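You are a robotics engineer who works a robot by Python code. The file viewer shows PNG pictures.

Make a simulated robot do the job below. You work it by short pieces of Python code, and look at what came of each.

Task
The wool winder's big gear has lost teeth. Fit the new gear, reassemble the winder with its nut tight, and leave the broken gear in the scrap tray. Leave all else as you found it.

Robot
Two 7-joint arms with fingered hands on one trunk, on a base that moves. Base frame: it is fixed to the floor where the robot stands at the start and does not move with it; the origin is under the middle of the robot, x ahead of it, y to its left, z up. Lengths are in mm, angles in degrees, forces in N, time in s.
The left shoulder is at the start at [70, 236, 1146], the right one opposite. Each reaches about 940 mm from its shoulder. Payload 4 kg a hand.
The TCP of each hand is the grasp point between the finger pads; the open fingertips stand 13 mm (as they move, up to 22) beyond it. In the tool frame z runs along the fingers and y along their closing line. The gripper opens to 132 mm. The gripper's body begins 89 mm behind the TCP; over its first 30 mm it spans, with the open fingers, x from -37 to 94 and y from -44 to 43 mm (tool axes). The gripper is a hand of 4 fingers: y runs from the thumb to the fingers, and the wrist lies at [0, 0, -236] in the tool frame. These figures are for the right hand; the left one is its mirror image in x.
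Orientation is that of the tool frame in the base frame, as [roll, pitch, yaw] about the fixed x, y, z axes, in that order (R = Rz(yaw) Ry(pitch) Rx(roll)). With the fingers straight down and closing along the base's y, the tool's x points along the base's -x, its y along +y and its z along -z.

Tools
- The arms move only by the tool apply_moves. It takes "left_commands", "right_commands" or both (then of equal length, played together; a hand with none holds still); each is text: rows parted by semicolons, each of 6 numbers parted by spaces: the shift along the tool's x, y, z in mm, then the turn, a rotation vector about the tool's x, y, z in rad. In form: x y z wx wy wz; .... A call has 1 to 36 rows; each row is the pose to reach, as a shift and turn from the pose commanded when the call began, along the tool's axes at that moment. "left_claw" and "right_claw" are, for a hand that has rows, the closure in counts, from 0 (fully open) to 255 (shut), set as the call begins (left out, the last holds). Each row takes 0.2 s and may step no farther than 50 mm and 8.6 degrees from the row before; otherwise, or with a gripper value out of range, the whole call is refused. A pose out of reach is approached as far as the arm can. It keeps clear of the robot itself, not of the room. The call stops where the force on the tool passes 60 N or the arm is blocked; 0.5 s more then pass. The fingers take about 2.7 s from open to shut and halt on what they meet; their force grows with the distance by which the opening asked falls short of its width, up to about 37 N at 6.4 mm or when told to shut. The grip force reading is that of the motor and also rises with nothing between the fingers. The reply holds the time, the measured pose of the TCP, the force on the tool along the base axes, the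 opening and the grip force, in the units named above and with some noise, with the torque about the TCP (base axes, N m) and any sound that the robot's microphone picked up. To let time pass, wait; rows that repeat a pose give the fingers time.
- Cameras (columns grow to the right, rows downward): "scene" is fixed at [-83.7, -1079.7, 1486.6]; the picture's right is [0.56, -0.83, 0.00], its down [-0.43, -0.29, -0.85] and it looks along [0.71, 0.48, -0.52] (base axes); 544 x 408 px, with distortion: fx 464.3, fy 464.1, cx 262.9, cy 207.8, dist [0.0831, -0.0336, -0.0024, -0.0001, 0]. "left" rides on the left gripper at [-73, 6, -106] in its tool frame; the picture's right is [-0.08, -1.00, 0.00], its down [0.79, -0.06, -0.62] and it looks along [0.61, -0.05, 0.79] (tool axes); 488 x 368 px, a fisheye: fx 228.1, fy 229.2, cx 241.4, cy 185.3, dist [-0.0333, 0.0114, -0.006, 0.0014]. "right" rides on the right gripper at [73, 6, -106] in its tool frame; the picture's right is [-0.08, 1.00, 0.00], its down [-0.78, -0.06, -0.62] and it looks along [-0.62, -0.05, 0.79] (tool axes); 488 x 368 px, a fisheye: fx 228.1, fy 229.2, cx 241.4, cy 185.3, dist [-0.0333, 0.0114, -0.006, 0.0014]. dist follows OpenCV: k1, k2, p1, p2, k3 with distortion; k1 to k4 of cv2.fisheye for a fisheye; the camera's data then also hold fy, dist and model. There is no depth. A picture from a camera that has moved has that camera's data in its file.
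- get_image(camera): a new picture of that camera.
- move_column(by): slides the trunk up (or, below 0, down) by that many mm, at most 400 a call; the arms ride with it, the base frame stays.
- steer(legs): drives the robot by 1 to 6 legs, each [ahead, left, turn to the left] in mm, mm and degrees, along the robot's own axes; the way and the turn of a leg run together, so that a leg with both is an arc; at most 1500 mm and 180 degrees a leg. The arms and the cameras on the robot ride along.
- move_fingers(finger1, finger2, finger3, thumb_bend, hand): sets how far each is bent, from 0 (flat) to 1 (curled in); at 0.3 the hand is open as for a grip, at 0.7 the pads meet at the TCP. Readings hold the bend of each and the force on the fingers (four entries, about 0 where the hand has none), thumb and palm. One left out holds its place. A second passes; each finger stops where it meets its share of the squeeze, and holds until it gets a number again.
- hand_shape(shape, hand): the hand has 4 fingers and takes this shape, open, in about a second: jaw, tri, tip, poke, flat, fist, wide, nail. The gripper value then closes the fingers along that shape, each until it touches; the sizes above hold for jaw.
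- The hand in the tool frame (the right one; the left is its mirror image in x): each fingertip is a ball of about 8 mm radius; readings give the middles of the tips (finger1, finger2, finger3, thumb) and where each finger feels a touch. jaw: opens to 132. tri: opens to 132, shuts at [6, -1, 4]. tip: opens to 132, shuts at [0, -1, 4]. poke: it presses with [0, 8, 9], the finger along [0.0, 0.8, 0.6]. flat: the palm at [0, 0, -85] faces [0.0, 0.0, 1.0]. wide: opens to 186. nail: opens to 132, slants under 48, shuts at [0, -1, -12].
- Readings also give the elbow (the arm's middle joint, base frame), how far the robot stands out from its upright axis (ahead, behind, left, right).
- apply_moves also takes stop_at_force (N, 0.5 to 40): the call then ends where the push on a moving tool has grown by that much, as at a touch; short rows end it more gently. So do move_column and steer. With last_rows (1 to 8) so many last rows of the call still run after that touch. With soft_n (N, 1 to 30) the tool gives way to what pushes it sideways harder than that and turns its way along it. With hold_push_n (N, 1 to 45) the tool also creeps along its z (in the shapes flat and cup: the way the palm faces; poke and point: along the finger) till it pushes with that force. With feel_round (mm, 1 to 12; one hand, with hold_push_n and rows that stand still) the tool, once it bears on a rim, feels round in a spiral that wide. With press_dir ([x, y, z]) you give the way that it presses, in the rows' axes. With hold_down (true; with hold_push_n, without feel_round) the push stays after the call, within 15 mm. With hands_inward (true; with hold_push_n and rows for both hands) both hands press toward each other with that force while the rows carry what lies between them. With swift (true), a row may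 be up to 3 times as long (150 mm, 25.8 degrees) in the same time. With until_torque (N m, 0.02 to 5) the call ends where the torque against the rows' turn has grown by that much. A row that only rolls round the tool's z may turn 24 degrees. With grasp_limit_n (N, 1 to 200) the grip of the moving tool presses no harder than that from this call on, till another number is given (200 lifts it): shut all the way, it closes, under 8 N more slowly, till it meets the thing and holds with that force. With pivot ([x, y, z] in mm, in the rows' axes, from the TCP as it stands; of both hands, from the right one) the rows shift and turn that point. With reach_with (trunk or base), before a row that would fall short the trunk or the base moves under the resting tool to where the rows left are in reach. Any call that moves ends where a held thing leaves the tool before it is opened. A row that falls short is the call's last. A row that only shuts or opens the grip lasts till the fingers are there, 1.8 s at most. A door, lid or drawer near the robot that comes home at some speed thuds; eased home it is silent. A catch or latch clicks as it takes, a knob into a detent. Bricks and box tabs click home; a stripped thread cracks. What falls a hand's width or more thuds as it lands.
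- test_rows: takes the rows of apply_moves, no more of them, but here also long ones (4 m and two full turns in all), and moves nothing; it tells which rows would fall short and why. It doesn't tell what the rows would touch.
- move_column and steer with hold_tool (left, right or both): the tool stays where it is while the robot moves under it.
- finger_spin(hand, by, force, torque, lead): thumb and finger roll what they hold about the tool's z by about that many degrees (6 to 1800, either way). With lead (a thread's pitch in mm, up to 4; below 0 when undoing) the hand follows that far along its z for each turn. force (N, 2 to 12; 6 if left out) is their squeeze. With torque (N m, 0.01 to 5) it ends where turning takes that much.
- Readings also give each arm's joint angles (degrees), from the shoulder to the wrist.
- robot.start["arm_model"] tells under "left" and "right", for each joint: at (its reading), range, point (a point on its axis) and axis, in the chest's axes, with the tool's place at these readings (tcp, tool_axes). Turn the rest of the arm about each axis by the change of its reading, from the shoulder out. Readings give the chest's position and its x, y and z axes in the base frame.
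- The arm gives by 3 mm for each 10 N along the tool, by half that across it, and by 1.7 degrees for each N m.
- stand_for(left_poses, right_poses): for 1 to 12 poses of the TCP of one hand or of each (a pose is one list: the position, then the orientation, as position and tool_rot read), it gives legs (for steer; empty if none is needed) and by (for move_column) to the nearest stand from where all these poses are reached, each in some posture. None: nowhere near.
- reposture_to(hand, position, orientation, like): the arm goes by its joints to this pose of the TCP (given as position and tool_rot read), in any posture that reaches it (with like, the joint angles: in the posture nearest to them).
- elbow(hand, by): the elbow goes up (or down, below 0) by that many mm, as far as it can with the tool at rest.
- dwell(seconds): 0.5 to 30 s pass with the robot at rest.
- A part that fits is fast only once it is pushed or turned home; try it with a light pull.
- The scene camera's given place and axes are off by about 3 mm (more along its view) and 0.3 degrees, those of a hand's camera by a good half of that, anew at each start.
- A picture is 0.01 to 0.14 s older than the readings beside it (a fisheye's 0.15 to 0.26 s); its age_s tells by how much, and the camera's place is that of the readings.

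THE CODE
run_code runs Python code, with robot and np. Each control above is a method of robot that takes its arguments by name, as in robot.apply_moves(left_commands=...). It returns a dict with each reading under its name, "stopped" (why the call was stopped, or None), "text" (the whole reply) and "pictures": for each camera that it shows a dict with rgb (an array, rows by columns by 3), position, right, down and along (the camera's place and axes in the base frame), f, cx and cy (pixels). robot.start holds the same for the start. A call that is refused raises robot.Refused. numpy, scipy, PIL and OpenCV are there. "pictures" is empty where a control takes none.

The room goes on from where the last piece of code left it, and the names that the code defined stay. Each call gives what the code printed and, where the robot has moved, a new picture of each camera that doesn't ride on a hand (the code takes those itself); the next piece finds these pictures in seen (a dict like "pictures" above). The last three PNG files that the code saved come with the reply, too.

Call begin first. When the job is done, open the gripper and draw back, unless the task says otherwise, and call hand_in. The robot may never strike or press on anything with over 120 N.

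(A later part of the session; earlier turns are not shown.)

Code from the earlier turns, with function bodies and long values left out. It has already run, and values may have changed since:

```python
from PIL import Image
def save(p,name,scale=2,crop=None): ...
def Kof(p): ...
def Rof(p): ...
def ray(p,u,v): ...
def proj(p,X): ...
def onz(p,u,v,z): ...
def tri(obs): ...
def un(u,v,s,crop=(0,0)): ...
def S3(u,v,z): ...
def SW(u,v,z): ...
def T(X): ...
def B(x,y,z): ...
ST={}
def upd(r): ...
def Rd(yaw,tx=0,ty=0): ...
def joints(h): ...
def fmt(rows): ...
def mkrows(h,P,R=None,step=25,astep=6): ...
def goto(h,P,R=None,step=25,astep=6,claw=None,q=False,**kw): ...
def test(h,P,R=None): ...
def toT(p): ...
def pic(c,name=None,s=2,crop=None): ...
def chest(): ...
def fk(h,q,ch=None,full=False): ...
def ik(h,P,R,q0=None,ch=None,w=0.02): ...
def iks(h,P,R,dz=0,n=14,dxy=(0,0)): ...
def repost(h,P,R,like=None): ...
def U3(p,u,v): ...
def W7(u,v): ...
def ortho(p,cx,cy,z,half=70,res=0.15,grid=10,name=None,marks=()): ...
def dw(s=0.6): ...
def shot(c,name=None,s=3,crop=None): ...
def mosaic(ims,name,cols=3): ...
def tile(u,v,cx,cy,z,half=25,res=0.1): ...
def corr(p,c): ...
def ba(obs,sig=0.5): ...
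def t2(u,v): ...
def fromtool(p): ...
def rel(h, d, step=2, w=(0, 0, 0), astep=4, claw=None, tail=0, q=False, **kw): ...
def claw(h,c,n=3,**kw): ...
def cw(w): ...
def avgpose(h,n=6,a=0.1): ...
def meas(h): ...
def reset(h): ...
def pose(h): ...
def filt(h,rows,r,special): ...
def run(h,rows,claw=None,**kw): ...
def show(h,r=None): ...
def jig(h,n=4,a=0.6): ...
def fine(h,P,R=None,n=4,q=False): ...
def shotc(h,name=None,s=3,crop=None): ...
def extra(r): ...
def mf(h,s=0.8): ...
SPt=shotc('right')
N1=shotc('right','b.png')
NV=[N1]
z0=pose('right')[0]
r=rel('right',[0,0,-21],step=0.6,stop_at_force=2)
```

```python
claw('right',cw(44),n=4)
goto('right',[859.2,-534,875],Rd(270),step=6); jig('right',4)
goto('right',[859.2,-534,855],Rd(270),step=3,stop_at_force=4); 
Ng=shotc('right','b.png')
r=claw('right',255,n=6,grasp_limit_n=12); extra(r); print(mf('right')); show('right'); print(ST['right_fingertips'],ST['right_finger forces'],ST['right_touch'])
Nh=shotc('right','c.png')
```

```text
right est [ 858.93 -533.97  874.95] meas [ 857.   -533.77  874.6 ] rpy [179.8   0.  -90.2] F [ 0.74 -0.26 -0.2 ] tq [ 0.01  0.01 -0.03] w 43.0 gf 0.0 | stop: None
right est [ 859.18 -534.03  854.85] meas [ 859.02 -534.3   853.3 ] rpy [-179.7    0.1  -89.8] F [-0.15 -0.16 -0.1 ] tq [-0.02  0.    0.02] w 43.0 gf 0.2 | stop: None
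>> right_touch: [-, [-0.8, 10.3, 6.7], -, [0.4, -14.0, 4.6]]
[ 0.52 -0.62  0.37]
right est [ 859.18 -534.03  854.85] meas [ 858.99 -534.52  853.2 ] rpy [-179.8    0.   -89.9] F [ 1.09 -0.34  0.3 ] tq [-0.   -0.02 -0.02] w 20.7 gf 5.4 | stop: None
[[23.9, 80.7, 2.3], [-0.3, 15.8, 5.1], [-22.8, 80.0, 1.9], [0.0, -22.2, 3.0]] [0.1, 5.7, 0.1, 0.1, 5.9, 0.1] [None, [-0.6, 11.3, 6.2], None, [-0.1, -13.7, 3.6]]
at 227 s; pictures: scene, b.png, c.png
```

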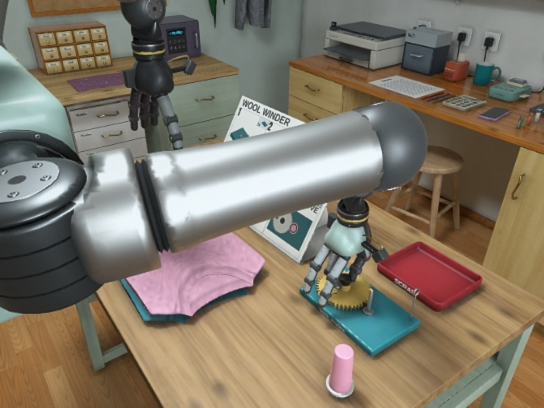

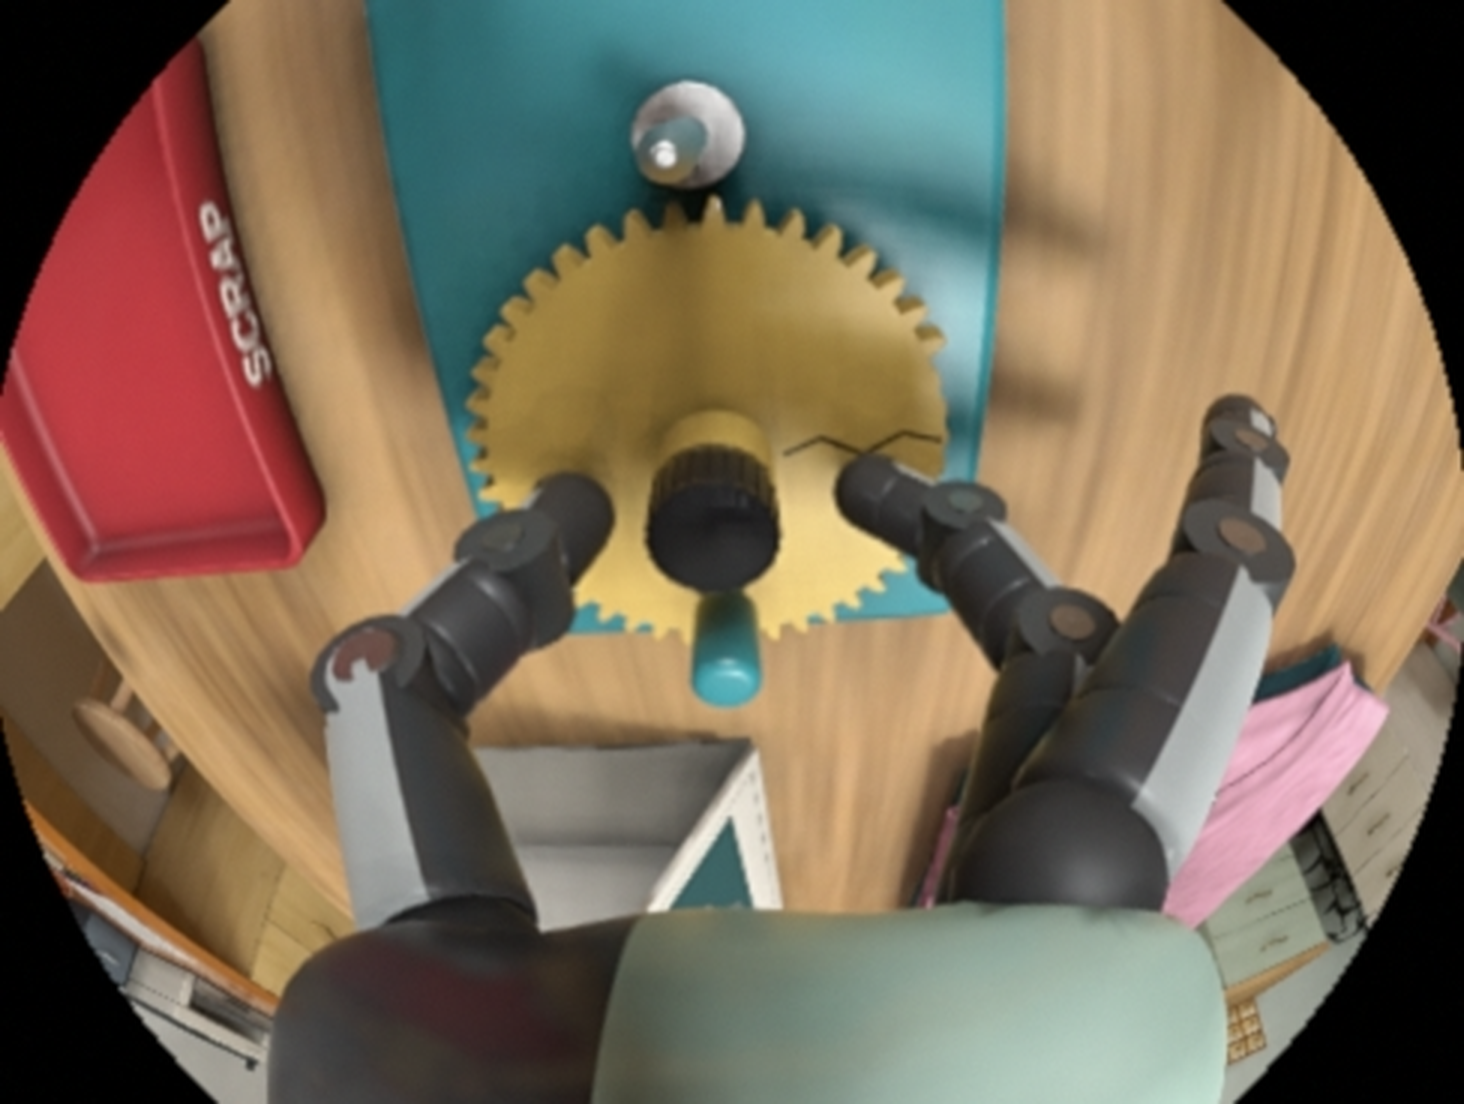

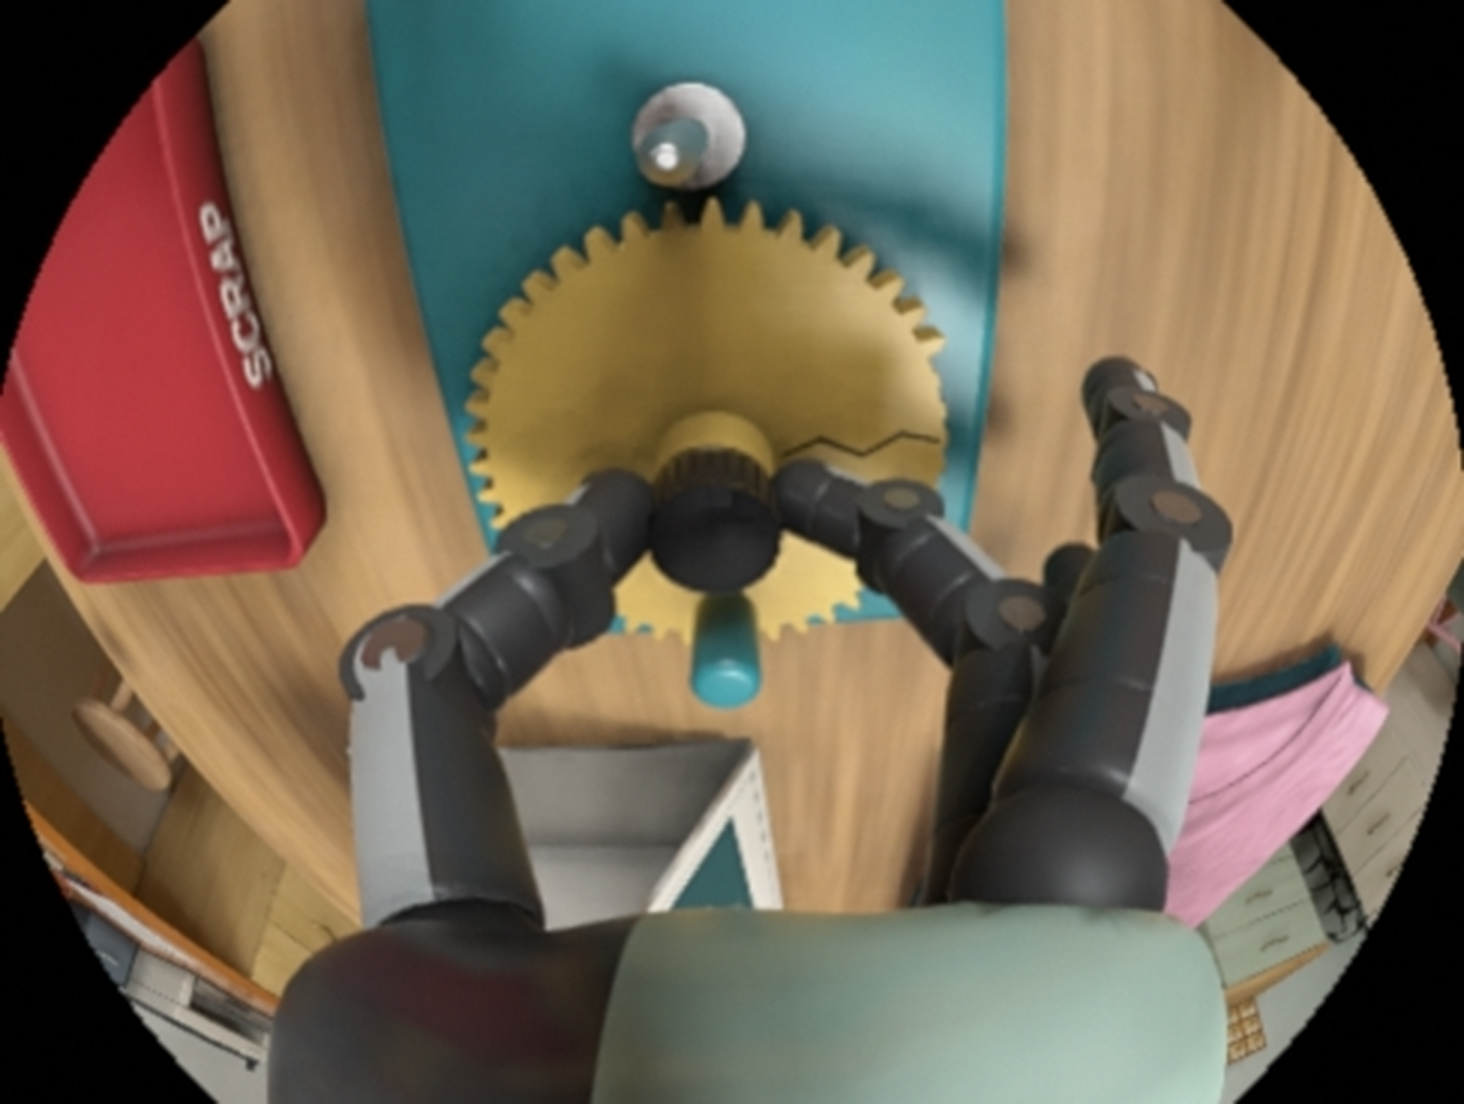

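```python
claw('right',cw(32),n=3)
goto('right',[860.5,-533.9,854.5],Rd(270),q=True)
r=claw('right',255,n=6,grasp_limit_n=25); print(mf('right')); show('right'); print(ST['right_fingertips'],ST['right_finger forces'],ST['right_touch'])
def tq(h,n=4):
    o=[];f=[]
    for i in range(n): dw(.5); o.append(T(ST[h+'_torque'])); f.append(T(ST[h+'_mean force']))
    return np.mean(o,0),np.mean(f,0)
print(tq('right'))
for i in range(6):
    r=rel('right',[0,0,0],w=(0,0,2),astep=1,q=True,tail=1); t,f=tq('right'); print(i,'tq',t.round(3),'F',f,ST['right_gripper_force'],ST['right_finger forces'],ST['right_touch'],ST['right_fingertips'][1],ST['right_fingertips'][3])
    if abs(t[2])>0.35: break
Ni=shotc('right','c.png')
```

```text
[-0.94 -1.52  0.  ]
right est [ 860.65 -534.01  854.56] meas [ 861.81 -535.5   855.  ] rpy [-179.9    0.1  -89.8] F [-1.   -1.33  0.3 ] tq [-0.04  0.    0.02] w 20.0 gf 11.6 | stop: None
[[22.9, 87.7, -0.6], [0.3, 16.9, 4.9], [-23.6, 77.4, 4.6], [-0.8, -19.8, 3.3]] [0.0, 11.9, 0.1, 0.0, 10.9, 0.0] [None, [-0.5, 12.5, 6.2], None, [0.2, -13.1, 4.0]]
(array([-0.02,  0.02, -0.02]), array([-1.13, -1.62,  0.08]))
0 tq [-0.01  0.03  0.05] F [ 2.26 -2.54  0.  ] 25.0 [0.0, 20.7, 0.0, 0.0, 23.2, 0.0] [None, [-1.8, 11.4, 5.0], None, [-1.1, -13.6, 3.4]] [0.3, 15.7, 4.5] [-0.2, -19.3, 2.4]
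1 tq [-0.    0.03  0.01] F [ 0.91 -3.59  0.26] 25.3 [0.0, 21.5, 0.1, 0.1, 22.8, 0.0] [None, [-1.7, 11.5, 5.6], None, [-0.9, -12.9, 3.4]] [0.3, 15.7, 4.5] [-0.2, -19.3, 2.4]
2 tq [-0.    0.05 -0.01] F [ 2.39 -1.85 -0.13] 25.5 [0.0, 21.0, 0.1, 0.1, 24.2, 0.1] [None, [-0.5, 12.0, 4.9], None, [0.8, -12.9, 3.0]] [0.3, 15.7, 4.5] [-0.2, -19.3, 2.4]
3 tq [-0.01  0.07  0.  ] F [ 0.14 -2.48  0.09] 25.0 [0.0, 22.5, 0.0, 0.0, 22.1, 0.1] [None, [-1.0, 12.2, 5.3], None, [1.0, -13.3, 3.0]] [0.3, 15.7, 4.5] [-0.2, -18.8, 2.0]
4 tq [-0.01  0.07 -0.03] F [ 0.71 -0.67 -2.14] 24.5 [0.1, 20.9, 0.0, 0.0, 21.6, 0.0] [None, [-1.2, 11.5, 5.3], None, [0.9, -11.7, 2.6]] [0.3, 15.7, 4.5] [-0.2, -17.8, 2.3]
5 tq [ 0.    0.07 -0.06] F [ 2.07  1.41 -3.16] 25.2 [0.1, 19.4, 0.1, 0.0, 22.1, 0.1] [None, [-0.1, 12.1, 4.6], None, [0.4, -12.0, 1.6]] [0.3, 15.7, 4.5] [-0.2, -17.8, 2.3]
at 252 s; pictures: scene, c.png
```

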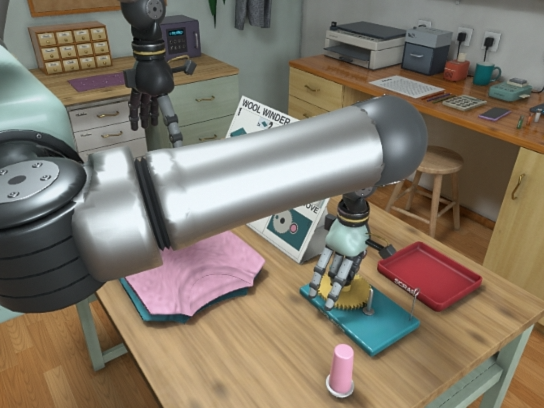

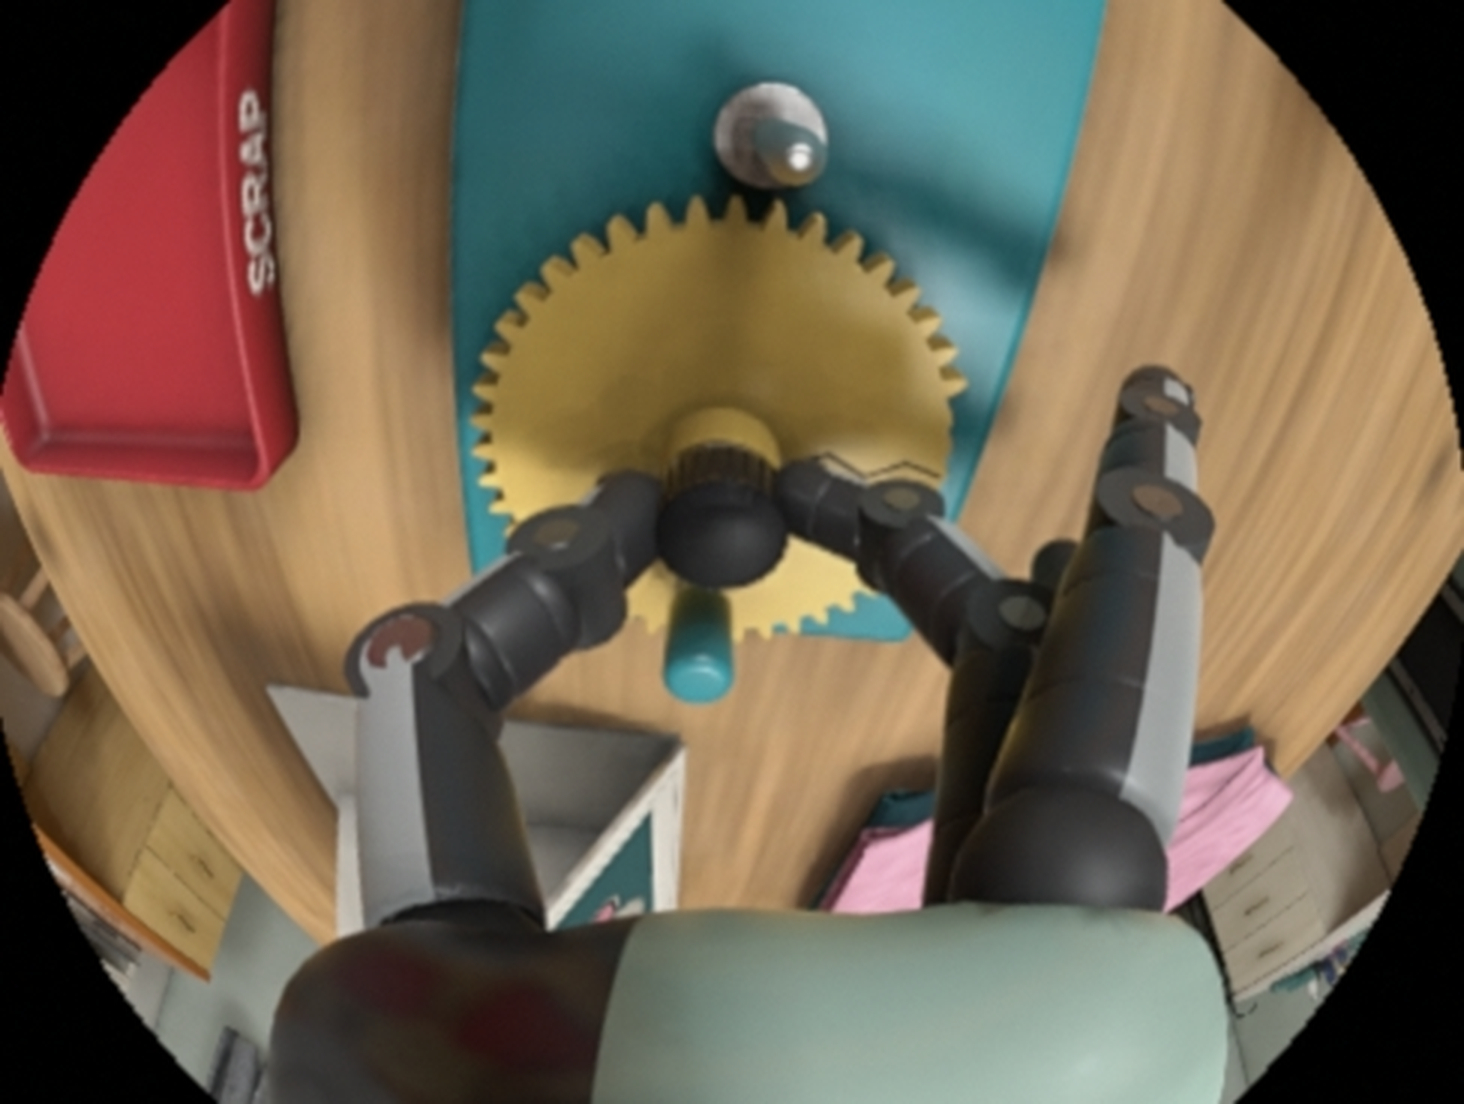

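```python
for i in range(8):
    r=rel('right',[0,0,0],w=(0,0,3),astep=1,q=True,tail=1); t,f=tq('right',3); print(i,'tq',t.round(3),'F',f,ST['right_gripper_force'],ST['right_finger forces'],ST['right_touch'],r['stopped'])
    if abs(t[2])>0.35 or r['stopped'] or np.linalg.norm(f)>10: break
show('right')
Nj=shotc('right','c.png')
mosaic([ortho(p,861,-560,820,half=75,res=0.25) for p in (Ng,Nj)],'s.png',2)
```

```text
0 tq [-0.02  0.09 -0.1 ] F [ 2.57  1.01 -2.72] 24.9 [0.1, 19.4, 0.0, 0.1, 22.0, 0.0] [None, [-0.9, 12.1, 4.1], None, [1.4, -11.8, 2.2]] None
1 tq [-0.01  0.04 -0.12] F [ 3.97  0.23 -2.29] 25.0 [0.0, 20.4, 0.0, 0.0, 23.2, 0.1] [None, [-0.9, 10.8, 5.8], None, [-0.7, -12.8, 3.1]] None
2 tq [ 0.01  0.05 -0.2 ] F [ 0.5  -0.46 -0.09] 25.4 [0.0, 21.6, 0.1, 0.0, 22.2, 0.0] [None, [-0.1, 10.7, 5.1], None, [-0.2, -11.7, 2.7]] None
3 tq [ 0.01  0.07 -0.21] F [-0.6  -0.03 -1.2 ] 25.1 [0.0, 22.4, 0.0, 0.0, 22.2, 0.1] [None, [0.2, 11.8, 5.0], None, [-0.3, -11.7, 1.9]] None
4 tq [-0.01  0.07 -0.26] F [ 0.94  0.12 -2.25] 25.0 [0.0, 22.1, 0.0, 0.1, 22.8, 0.1] [None, [0.2, 11.1, 5.3], None, [0.4, -12.7, 3.1]] None
5 tq [ 0.01  0.07 -0.26] F [ 2.59  1.27 -0.18] 24.9 [0.0, 21.6, 0.1, 0.0, 24.5, 0.0] [None, [0.2, 11.4, 4.9], None, [0.3, -12.2, 3.6]] None
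6 tq [-0.04  0.06 -0.23] F [ 0.77 -1.2   0.07] 25.4 [0.0, 22.7, 0.0, 0.1, 22.6, 0.1] [None, [-0.5, 11.0, 5.4], None, [-0.6, -12.5, 2.8]] None
7 tq [-0.04  0.04 -0.21] F [ 1.22 -0.83  0.18] 24.7 [0.1, 22.6, 0.1, 0.0, 22.9, 0.0] [None, [0.7, 10.6, 4.8], None, [0.0, -11.8, 3.1]] None
right est [ 860.4  -533.99  854.56] meas [ 859.92 -533.86  854.9 ] rpy [179.9   0.  -54.3] F [ 1.75 -1.27 -0.3 ] tq [-0.01  0.03 -0.23] w 19.0 gf 24.7 | stop: None
at 272 s; pictures: scene, c.png, s.png
```

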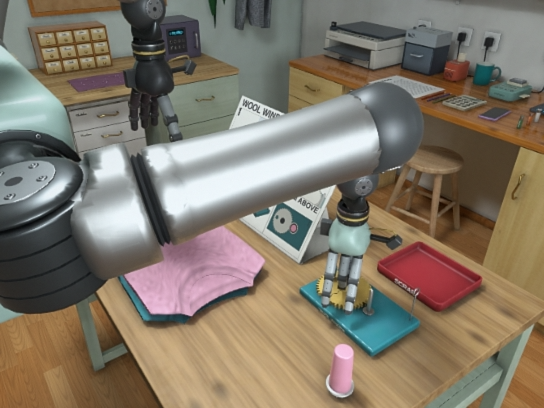

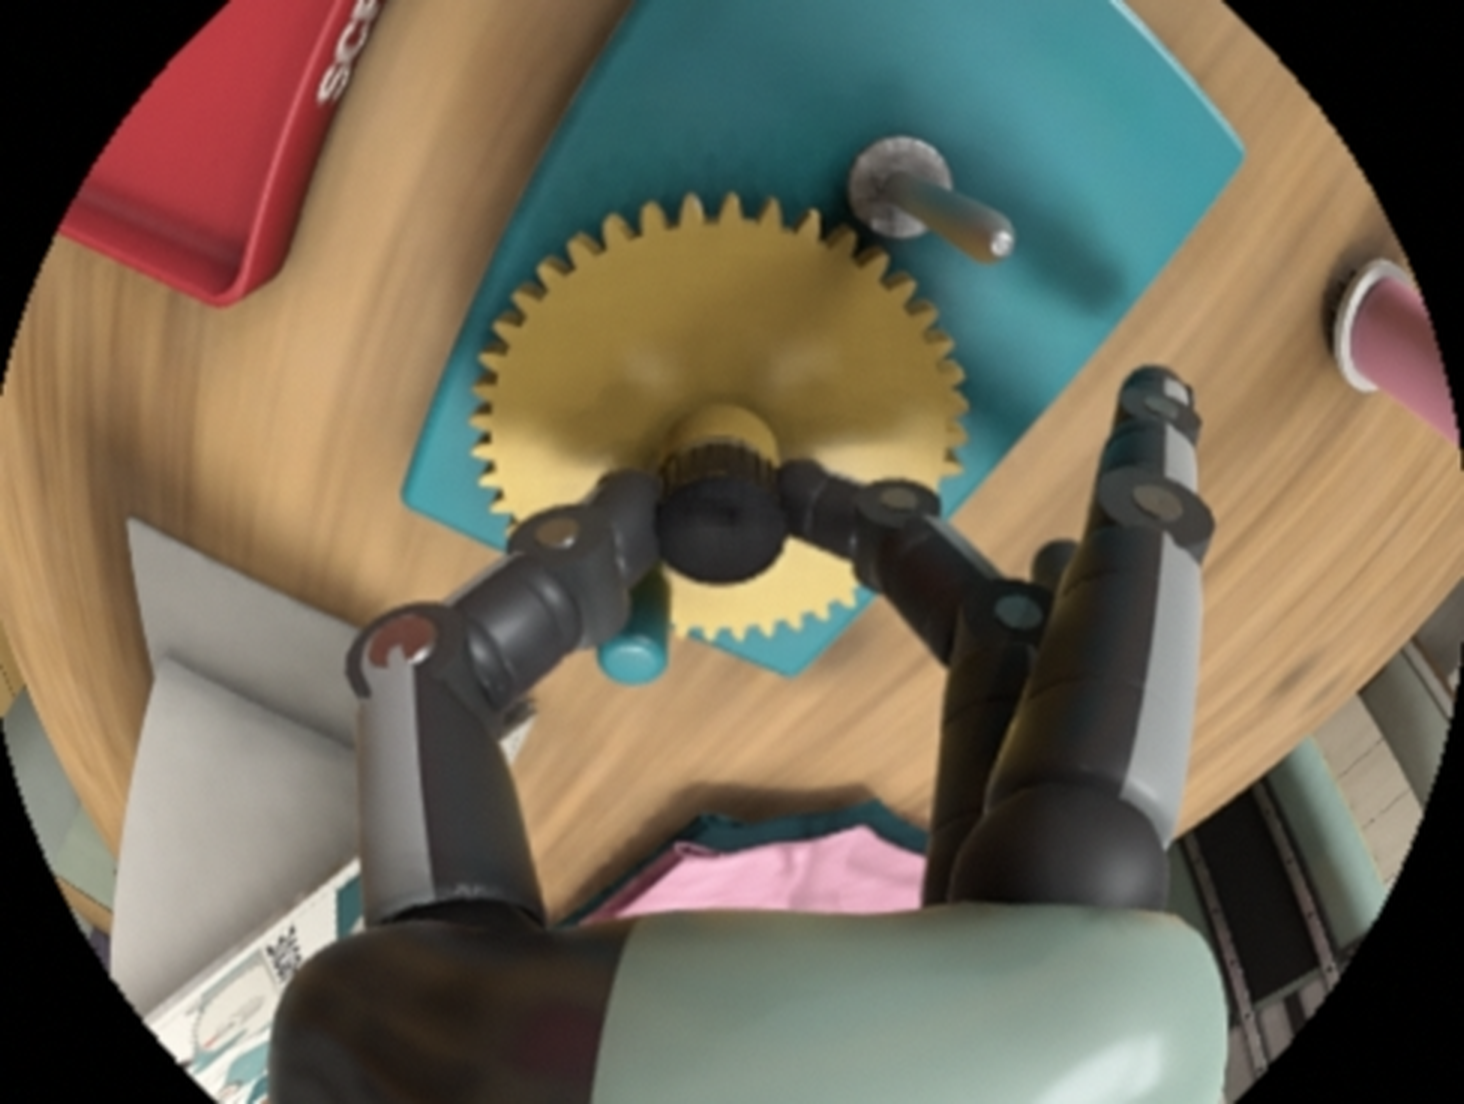

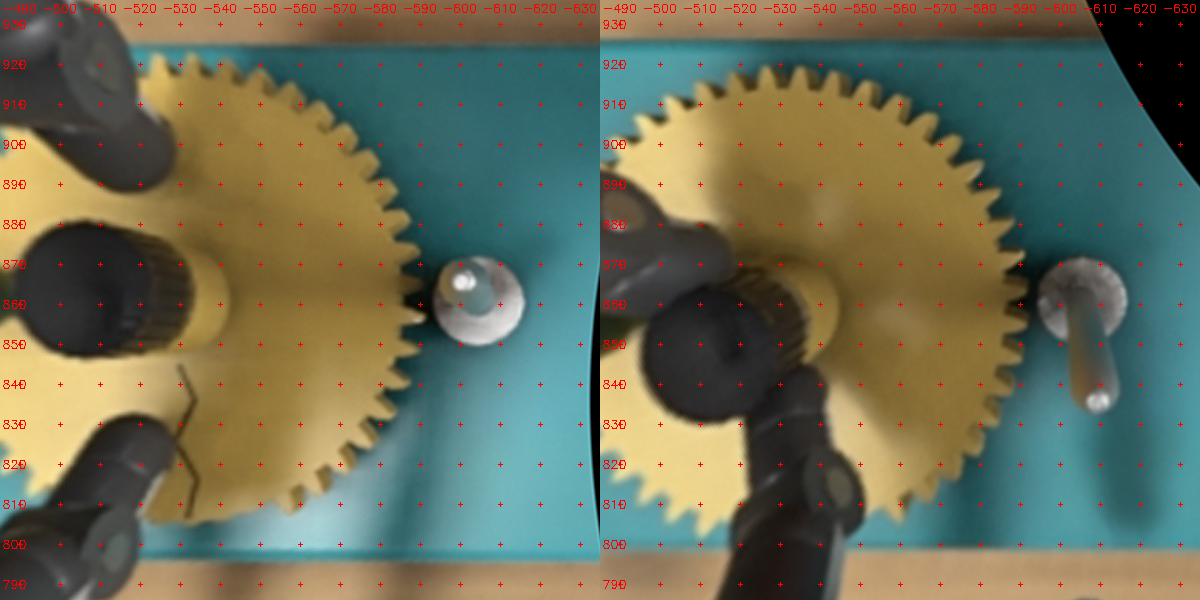

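```python
claw('right',cw(34),n=4)
goto('right',[860.4,-534,854.5],Rd(250),q=True)
r=claw('right',255,n=6,grasp_limit_n=25); print(mf('right')); show('right')
for i in range(10):
    r=rel('right',[0,0,0],w=(0,0,5),astep=1.5,q=True,tail=1); t,f=tq('right',3); print(i,'tq',t.round(3),'F',f,ST['right_gripper_force'],ST['right_touch'],r['stopped'])
    if abs(t[2])>0.4 or r['stopped'] or np.linalg.norm(f)>10: break
show('right')
Nk=shotc('right','c.png')
```

```text
[ 1.64 -1.   -0.24]
right est [ 860.28 -534.26  855.05] meas [ 859.95 -533.95  854.8 ] rpy [ 179.9   -0.1 -109.3] F [ 2.73 -0.15 -0.3 ] tq [-0.02  0.02  0.08] w 19.2 gf 25.3 | stop: None
0 tq [-0.01  0.04 -0.1 ] F [ 1.12 -1.25 -0.11] 24.5 [None, [-0.6, 10.0, 4.3], None, [-0.2, -13.3, 3.0]] None
1 tq [ 0.01  0.03 -0.18] F [ 0.07 -2.83  0.08] 25.4 [None, [-0.4, 9.2, 3.8], None, [0.0, -12.6, 2.8]] None
2 tq [ 0.    0.06 -0.12] F [-0.88 -3.54 -0.11] 25.3 [None, [-0.5, 9.9, 3.7], None, [0.5, -13.6, 1.9]] None
3 tq [-0.02  0.02 -0.06] F [ 1.74 -3.77 -0.05] 25.1 [None, [0.6, 10.1, 3.4], None, [0.0, -13.2, 3.1]] None
4 tq [-0.01  0.02 -0.01] F [ 1.22 -2.7  -0.06] 25.5 [None, [0.1, 10.1, 3.6], None, [0.2, -13.2, 3.0]] None
5 tq [-0.01  0.01 -0.03] F [ 0.52 -3.64  0.43] 24.7 [None, [0.1, 10.5, 4.3], None, [-0.1, -13.3, 2.9]] None
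6 tq [-0.01  0.02 -0.02] F [ 0.16 -2.83 -0.14] 24.5 [None, [-0.2, 10.1, 4.7], None, [0.2, -12.9, 3.0]] None
7 tq [-0.01  0.01 -0.04] F [-0.18 -2.62 -0.13] 25.3 [None, [0.7, 9.9, 3.8], None, [0.0, -13.2, 2.7]] None
8 tq [ 0.01  0.01 -0.04] F [ 0.39 -4.03  0.3 ] 24.6 [None, [0.0, 10.0, 4.4], None, [-0.2, -13.2, 2.9]] None
9 tq [-0.    0.02 -0.04] F [-0.46 -4.1  -0.1 ] 24.8 [None, [0.5, 9.2, 3.5], None, [1.1, -13.3, 3.0]] None
right est [ 860.2  -534.14  854.49] meas [ 860.62 -534.02  853.7 ] rpy [-180.    -0.1  -59.6] F [-0.74 -4.01 -0.2 ] tq [ 0.    0.02 -0.04] w 18.5 gf 24.8 | stop: None
at 307 s; pictures: scene, c.png
```

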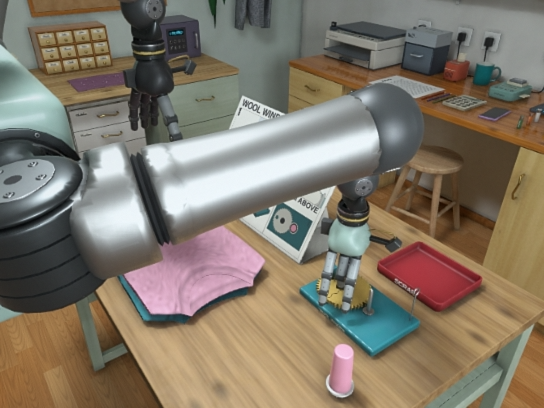

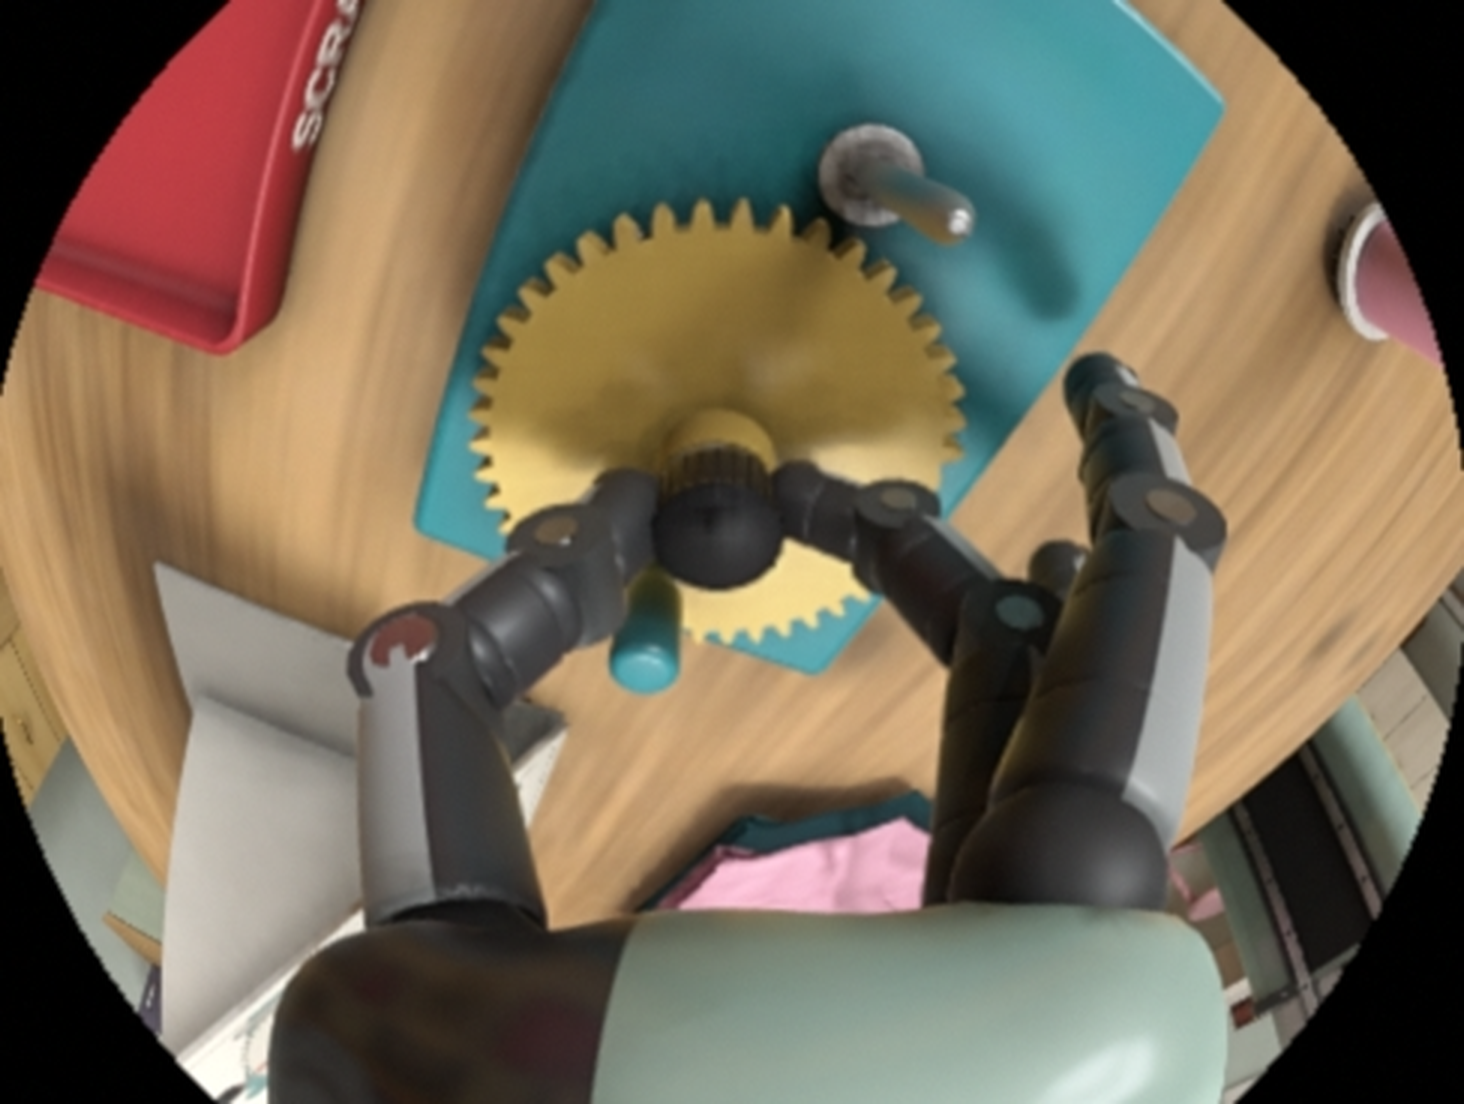

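```python
claw('right',cw(32),n=4)
goto('right',[859.9,-534.4,854.5],Rd(270),q=True)
Na=shotc('right')
def spin(h,**kw):
    r=upd(robot.finger_spin(hand=h,**kw)); extra(r); P0=pose(h)[0]; Pm=meas(h)[0]
    return r
r=spin('right',by=-360,lead=-1.5,force=6); show('right')
Nb=shotc('right','c.png')
def crop(p,box,s=6): return np.array(Image.fromarray(p['rgb'].astype(np.uint8)).crop(box).resize(((box[2]-box[0])*s,(box[3]-box[1])*s),Image.BICUBIC))
mosaic([crop(p,(195,120,285,210)) for p in (Na,Nb)],'s.png',2)
```

```text
>> fingers rolled: -360.0
>> strokes: 7
right est [ 859.71 -534.56  854.53] meas [ 865.93 -533.96  856.3 ] rpy [179.9   0.4 -86.2] F [-0.07  0.19  0.3 ] tq [0.02 0.04 0.  ] w 28.7 gf 0.2 | stop: None
at 358 s; pictures: scene, c.png, s.png
```

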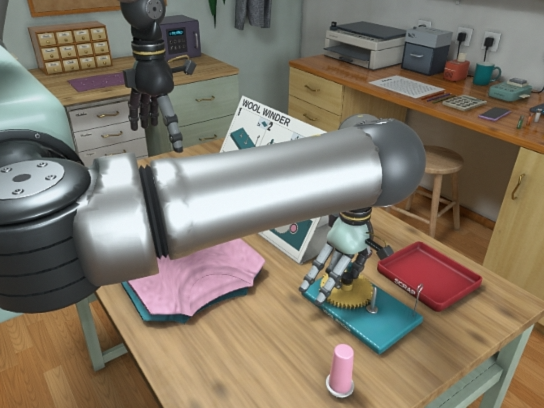

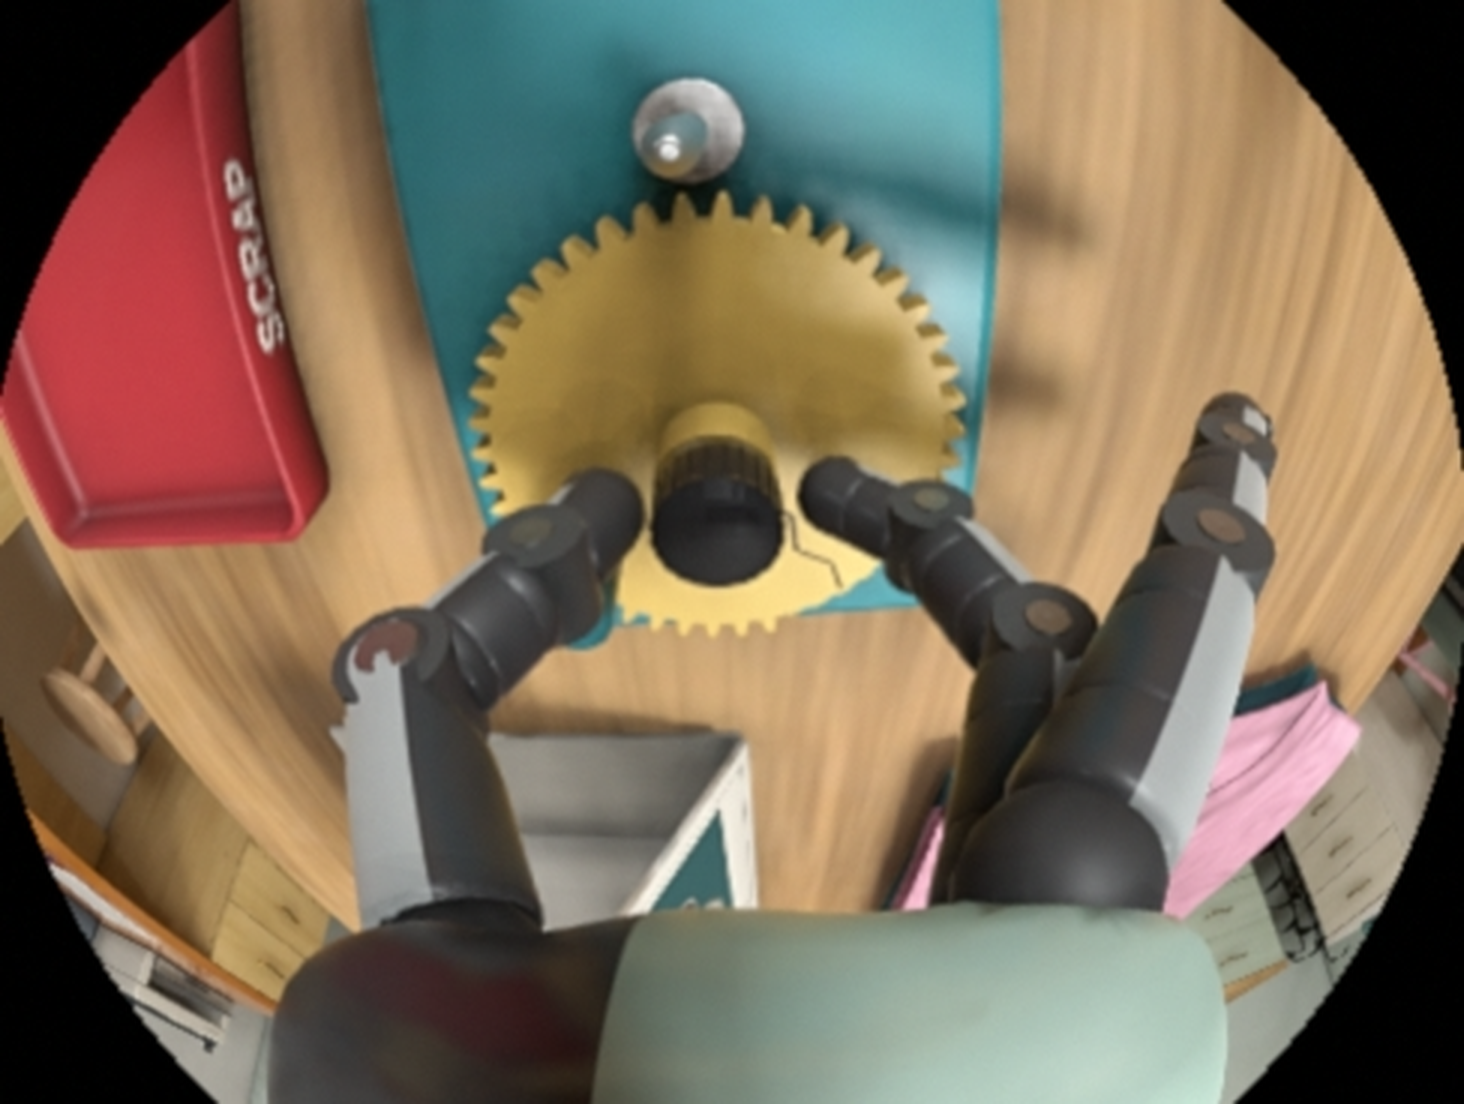

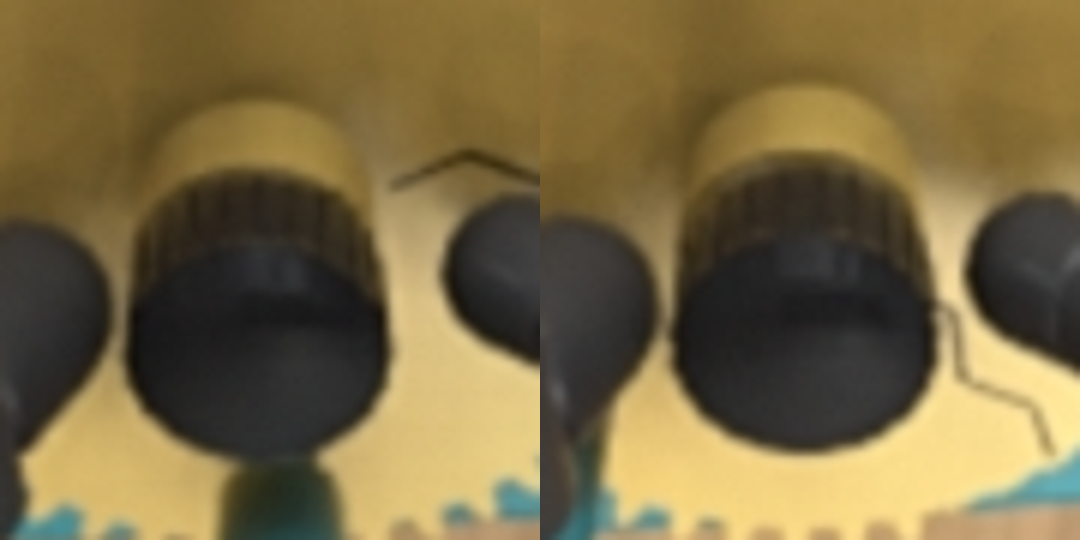

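```python
print(r['text'])
reset('right'); joints('right')
rel('right',[0,0,40],step=5,claw=cw(40),stop_at_force=4)
goto('right',[865,-534,905],Rd(270),q=True); jig('right',6); show('right')
Nc=shotc('right','c.png')
mosaic([ortho(p,861,-560,820,half=90,res=0.25) for p in (NV[-1],Nc)],'s.png',2)
s=pic('scene','t.png',7,(290,220,440,360))
```

```text
clock: 357.4
left_position: [533.0, -403.8, 1111.3]
left_tool_rot: [179.8, -0.1, 161.2]
left_contact_force: [0.0, -0.5, 0.5]
left_mean force: [0.12, -0.04, 0.11]
left_torque: [-0.01, -0.02, -0.01]
left_gripper_width: 131.9
left_gripper_force: 0.0
left_shape: jaw
left_bend: [0.3, 0.3, 0.3, 0.3]
left_finger forces: [0.0, 0.0, 0.0, 0.0, 0.1, 0.0]
left_fingertips: [[-23.1, 74.4, 5.3], [0.0, 73.6, 5.8], [22.4, 74.2, 5.1], [-0.3, -75.2, 3.7]]
left_joint angles: [147.7, 47.1, -121.2, 134.3, -74.3, 35.9, -97.0]
left_elbow: [467.8, -118.0, 1458.1]
right_position: [624.1, -803.4, 856.3]
right_tool_rot: [179.9, 0.4, -106.7]
right_contact_force: [0.0, 0.2, 0.3]
right_mean force: [0.09, -0.17, -0.04]
right_torque: [0.03, 0.03, 0.0]
right_gripper_width: 28.7
right_gripper_force: 0.2
right_shape: tip
right_bend: [0.01, 0.61, 0.02, 0.61]
right_finger forces: [0.0, 0.1, 0.0, 0.1, 0.0, 0.0]
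right_fingertips: [[23.6, 101.7, -11.9], [0.2, 22.8, 5.3], [-22.5, 101.0, -11.0], [0.2, -25.6, 4.1]]
right_joint angles: [92.6, 17.9, -110.1, 73.6, -71.7, 8.0, -37.1]
right_elbow: [373.7, -919.1, 1252.0]
trunk travel left (down, up): [-729.0, 211.0]
robot x, y, heading: [96.8, -481.0, -20.5]
stands out: [672.0, 288.0, 552.0, 395.0]
chest position: [102.7, -482.1, 1248.5]
chest axes: [[0.938, -0.3467, -0.0036], [0.3467, 0.938, -0.0006], [0.0036, -0.0007, 1.0]]
fingers rolled: -360.0
strokes: 7
right [92.6, 17.9, -110.1, 73.6, -71.7, 8.0, -37.1] elbow [ 671.91 -730.02 1252.  ]
right est [ 865.6  -534.08  895.89] meas [ 865.28 -534.2   895.5 ] rpy [179.9   0.4 -86.2] F [ 0.3  -0.53 -0.2 ] tq [-0.01 -0.    0.  ] w 39.4 gf 0.0 | stop: None
right est [ 864.68 -533.52  904.83] meas [ 863.76 -534.13  904.3 ] rpy [-179.8    0.   -89.7] F [0.34 0.23 0.5 ] tq [ 0.01 -0.04  0.  ] w 39.4 gf 0.0 | stop: None
at 364 s; pictures: scene, c.png, s.png, t.png
```

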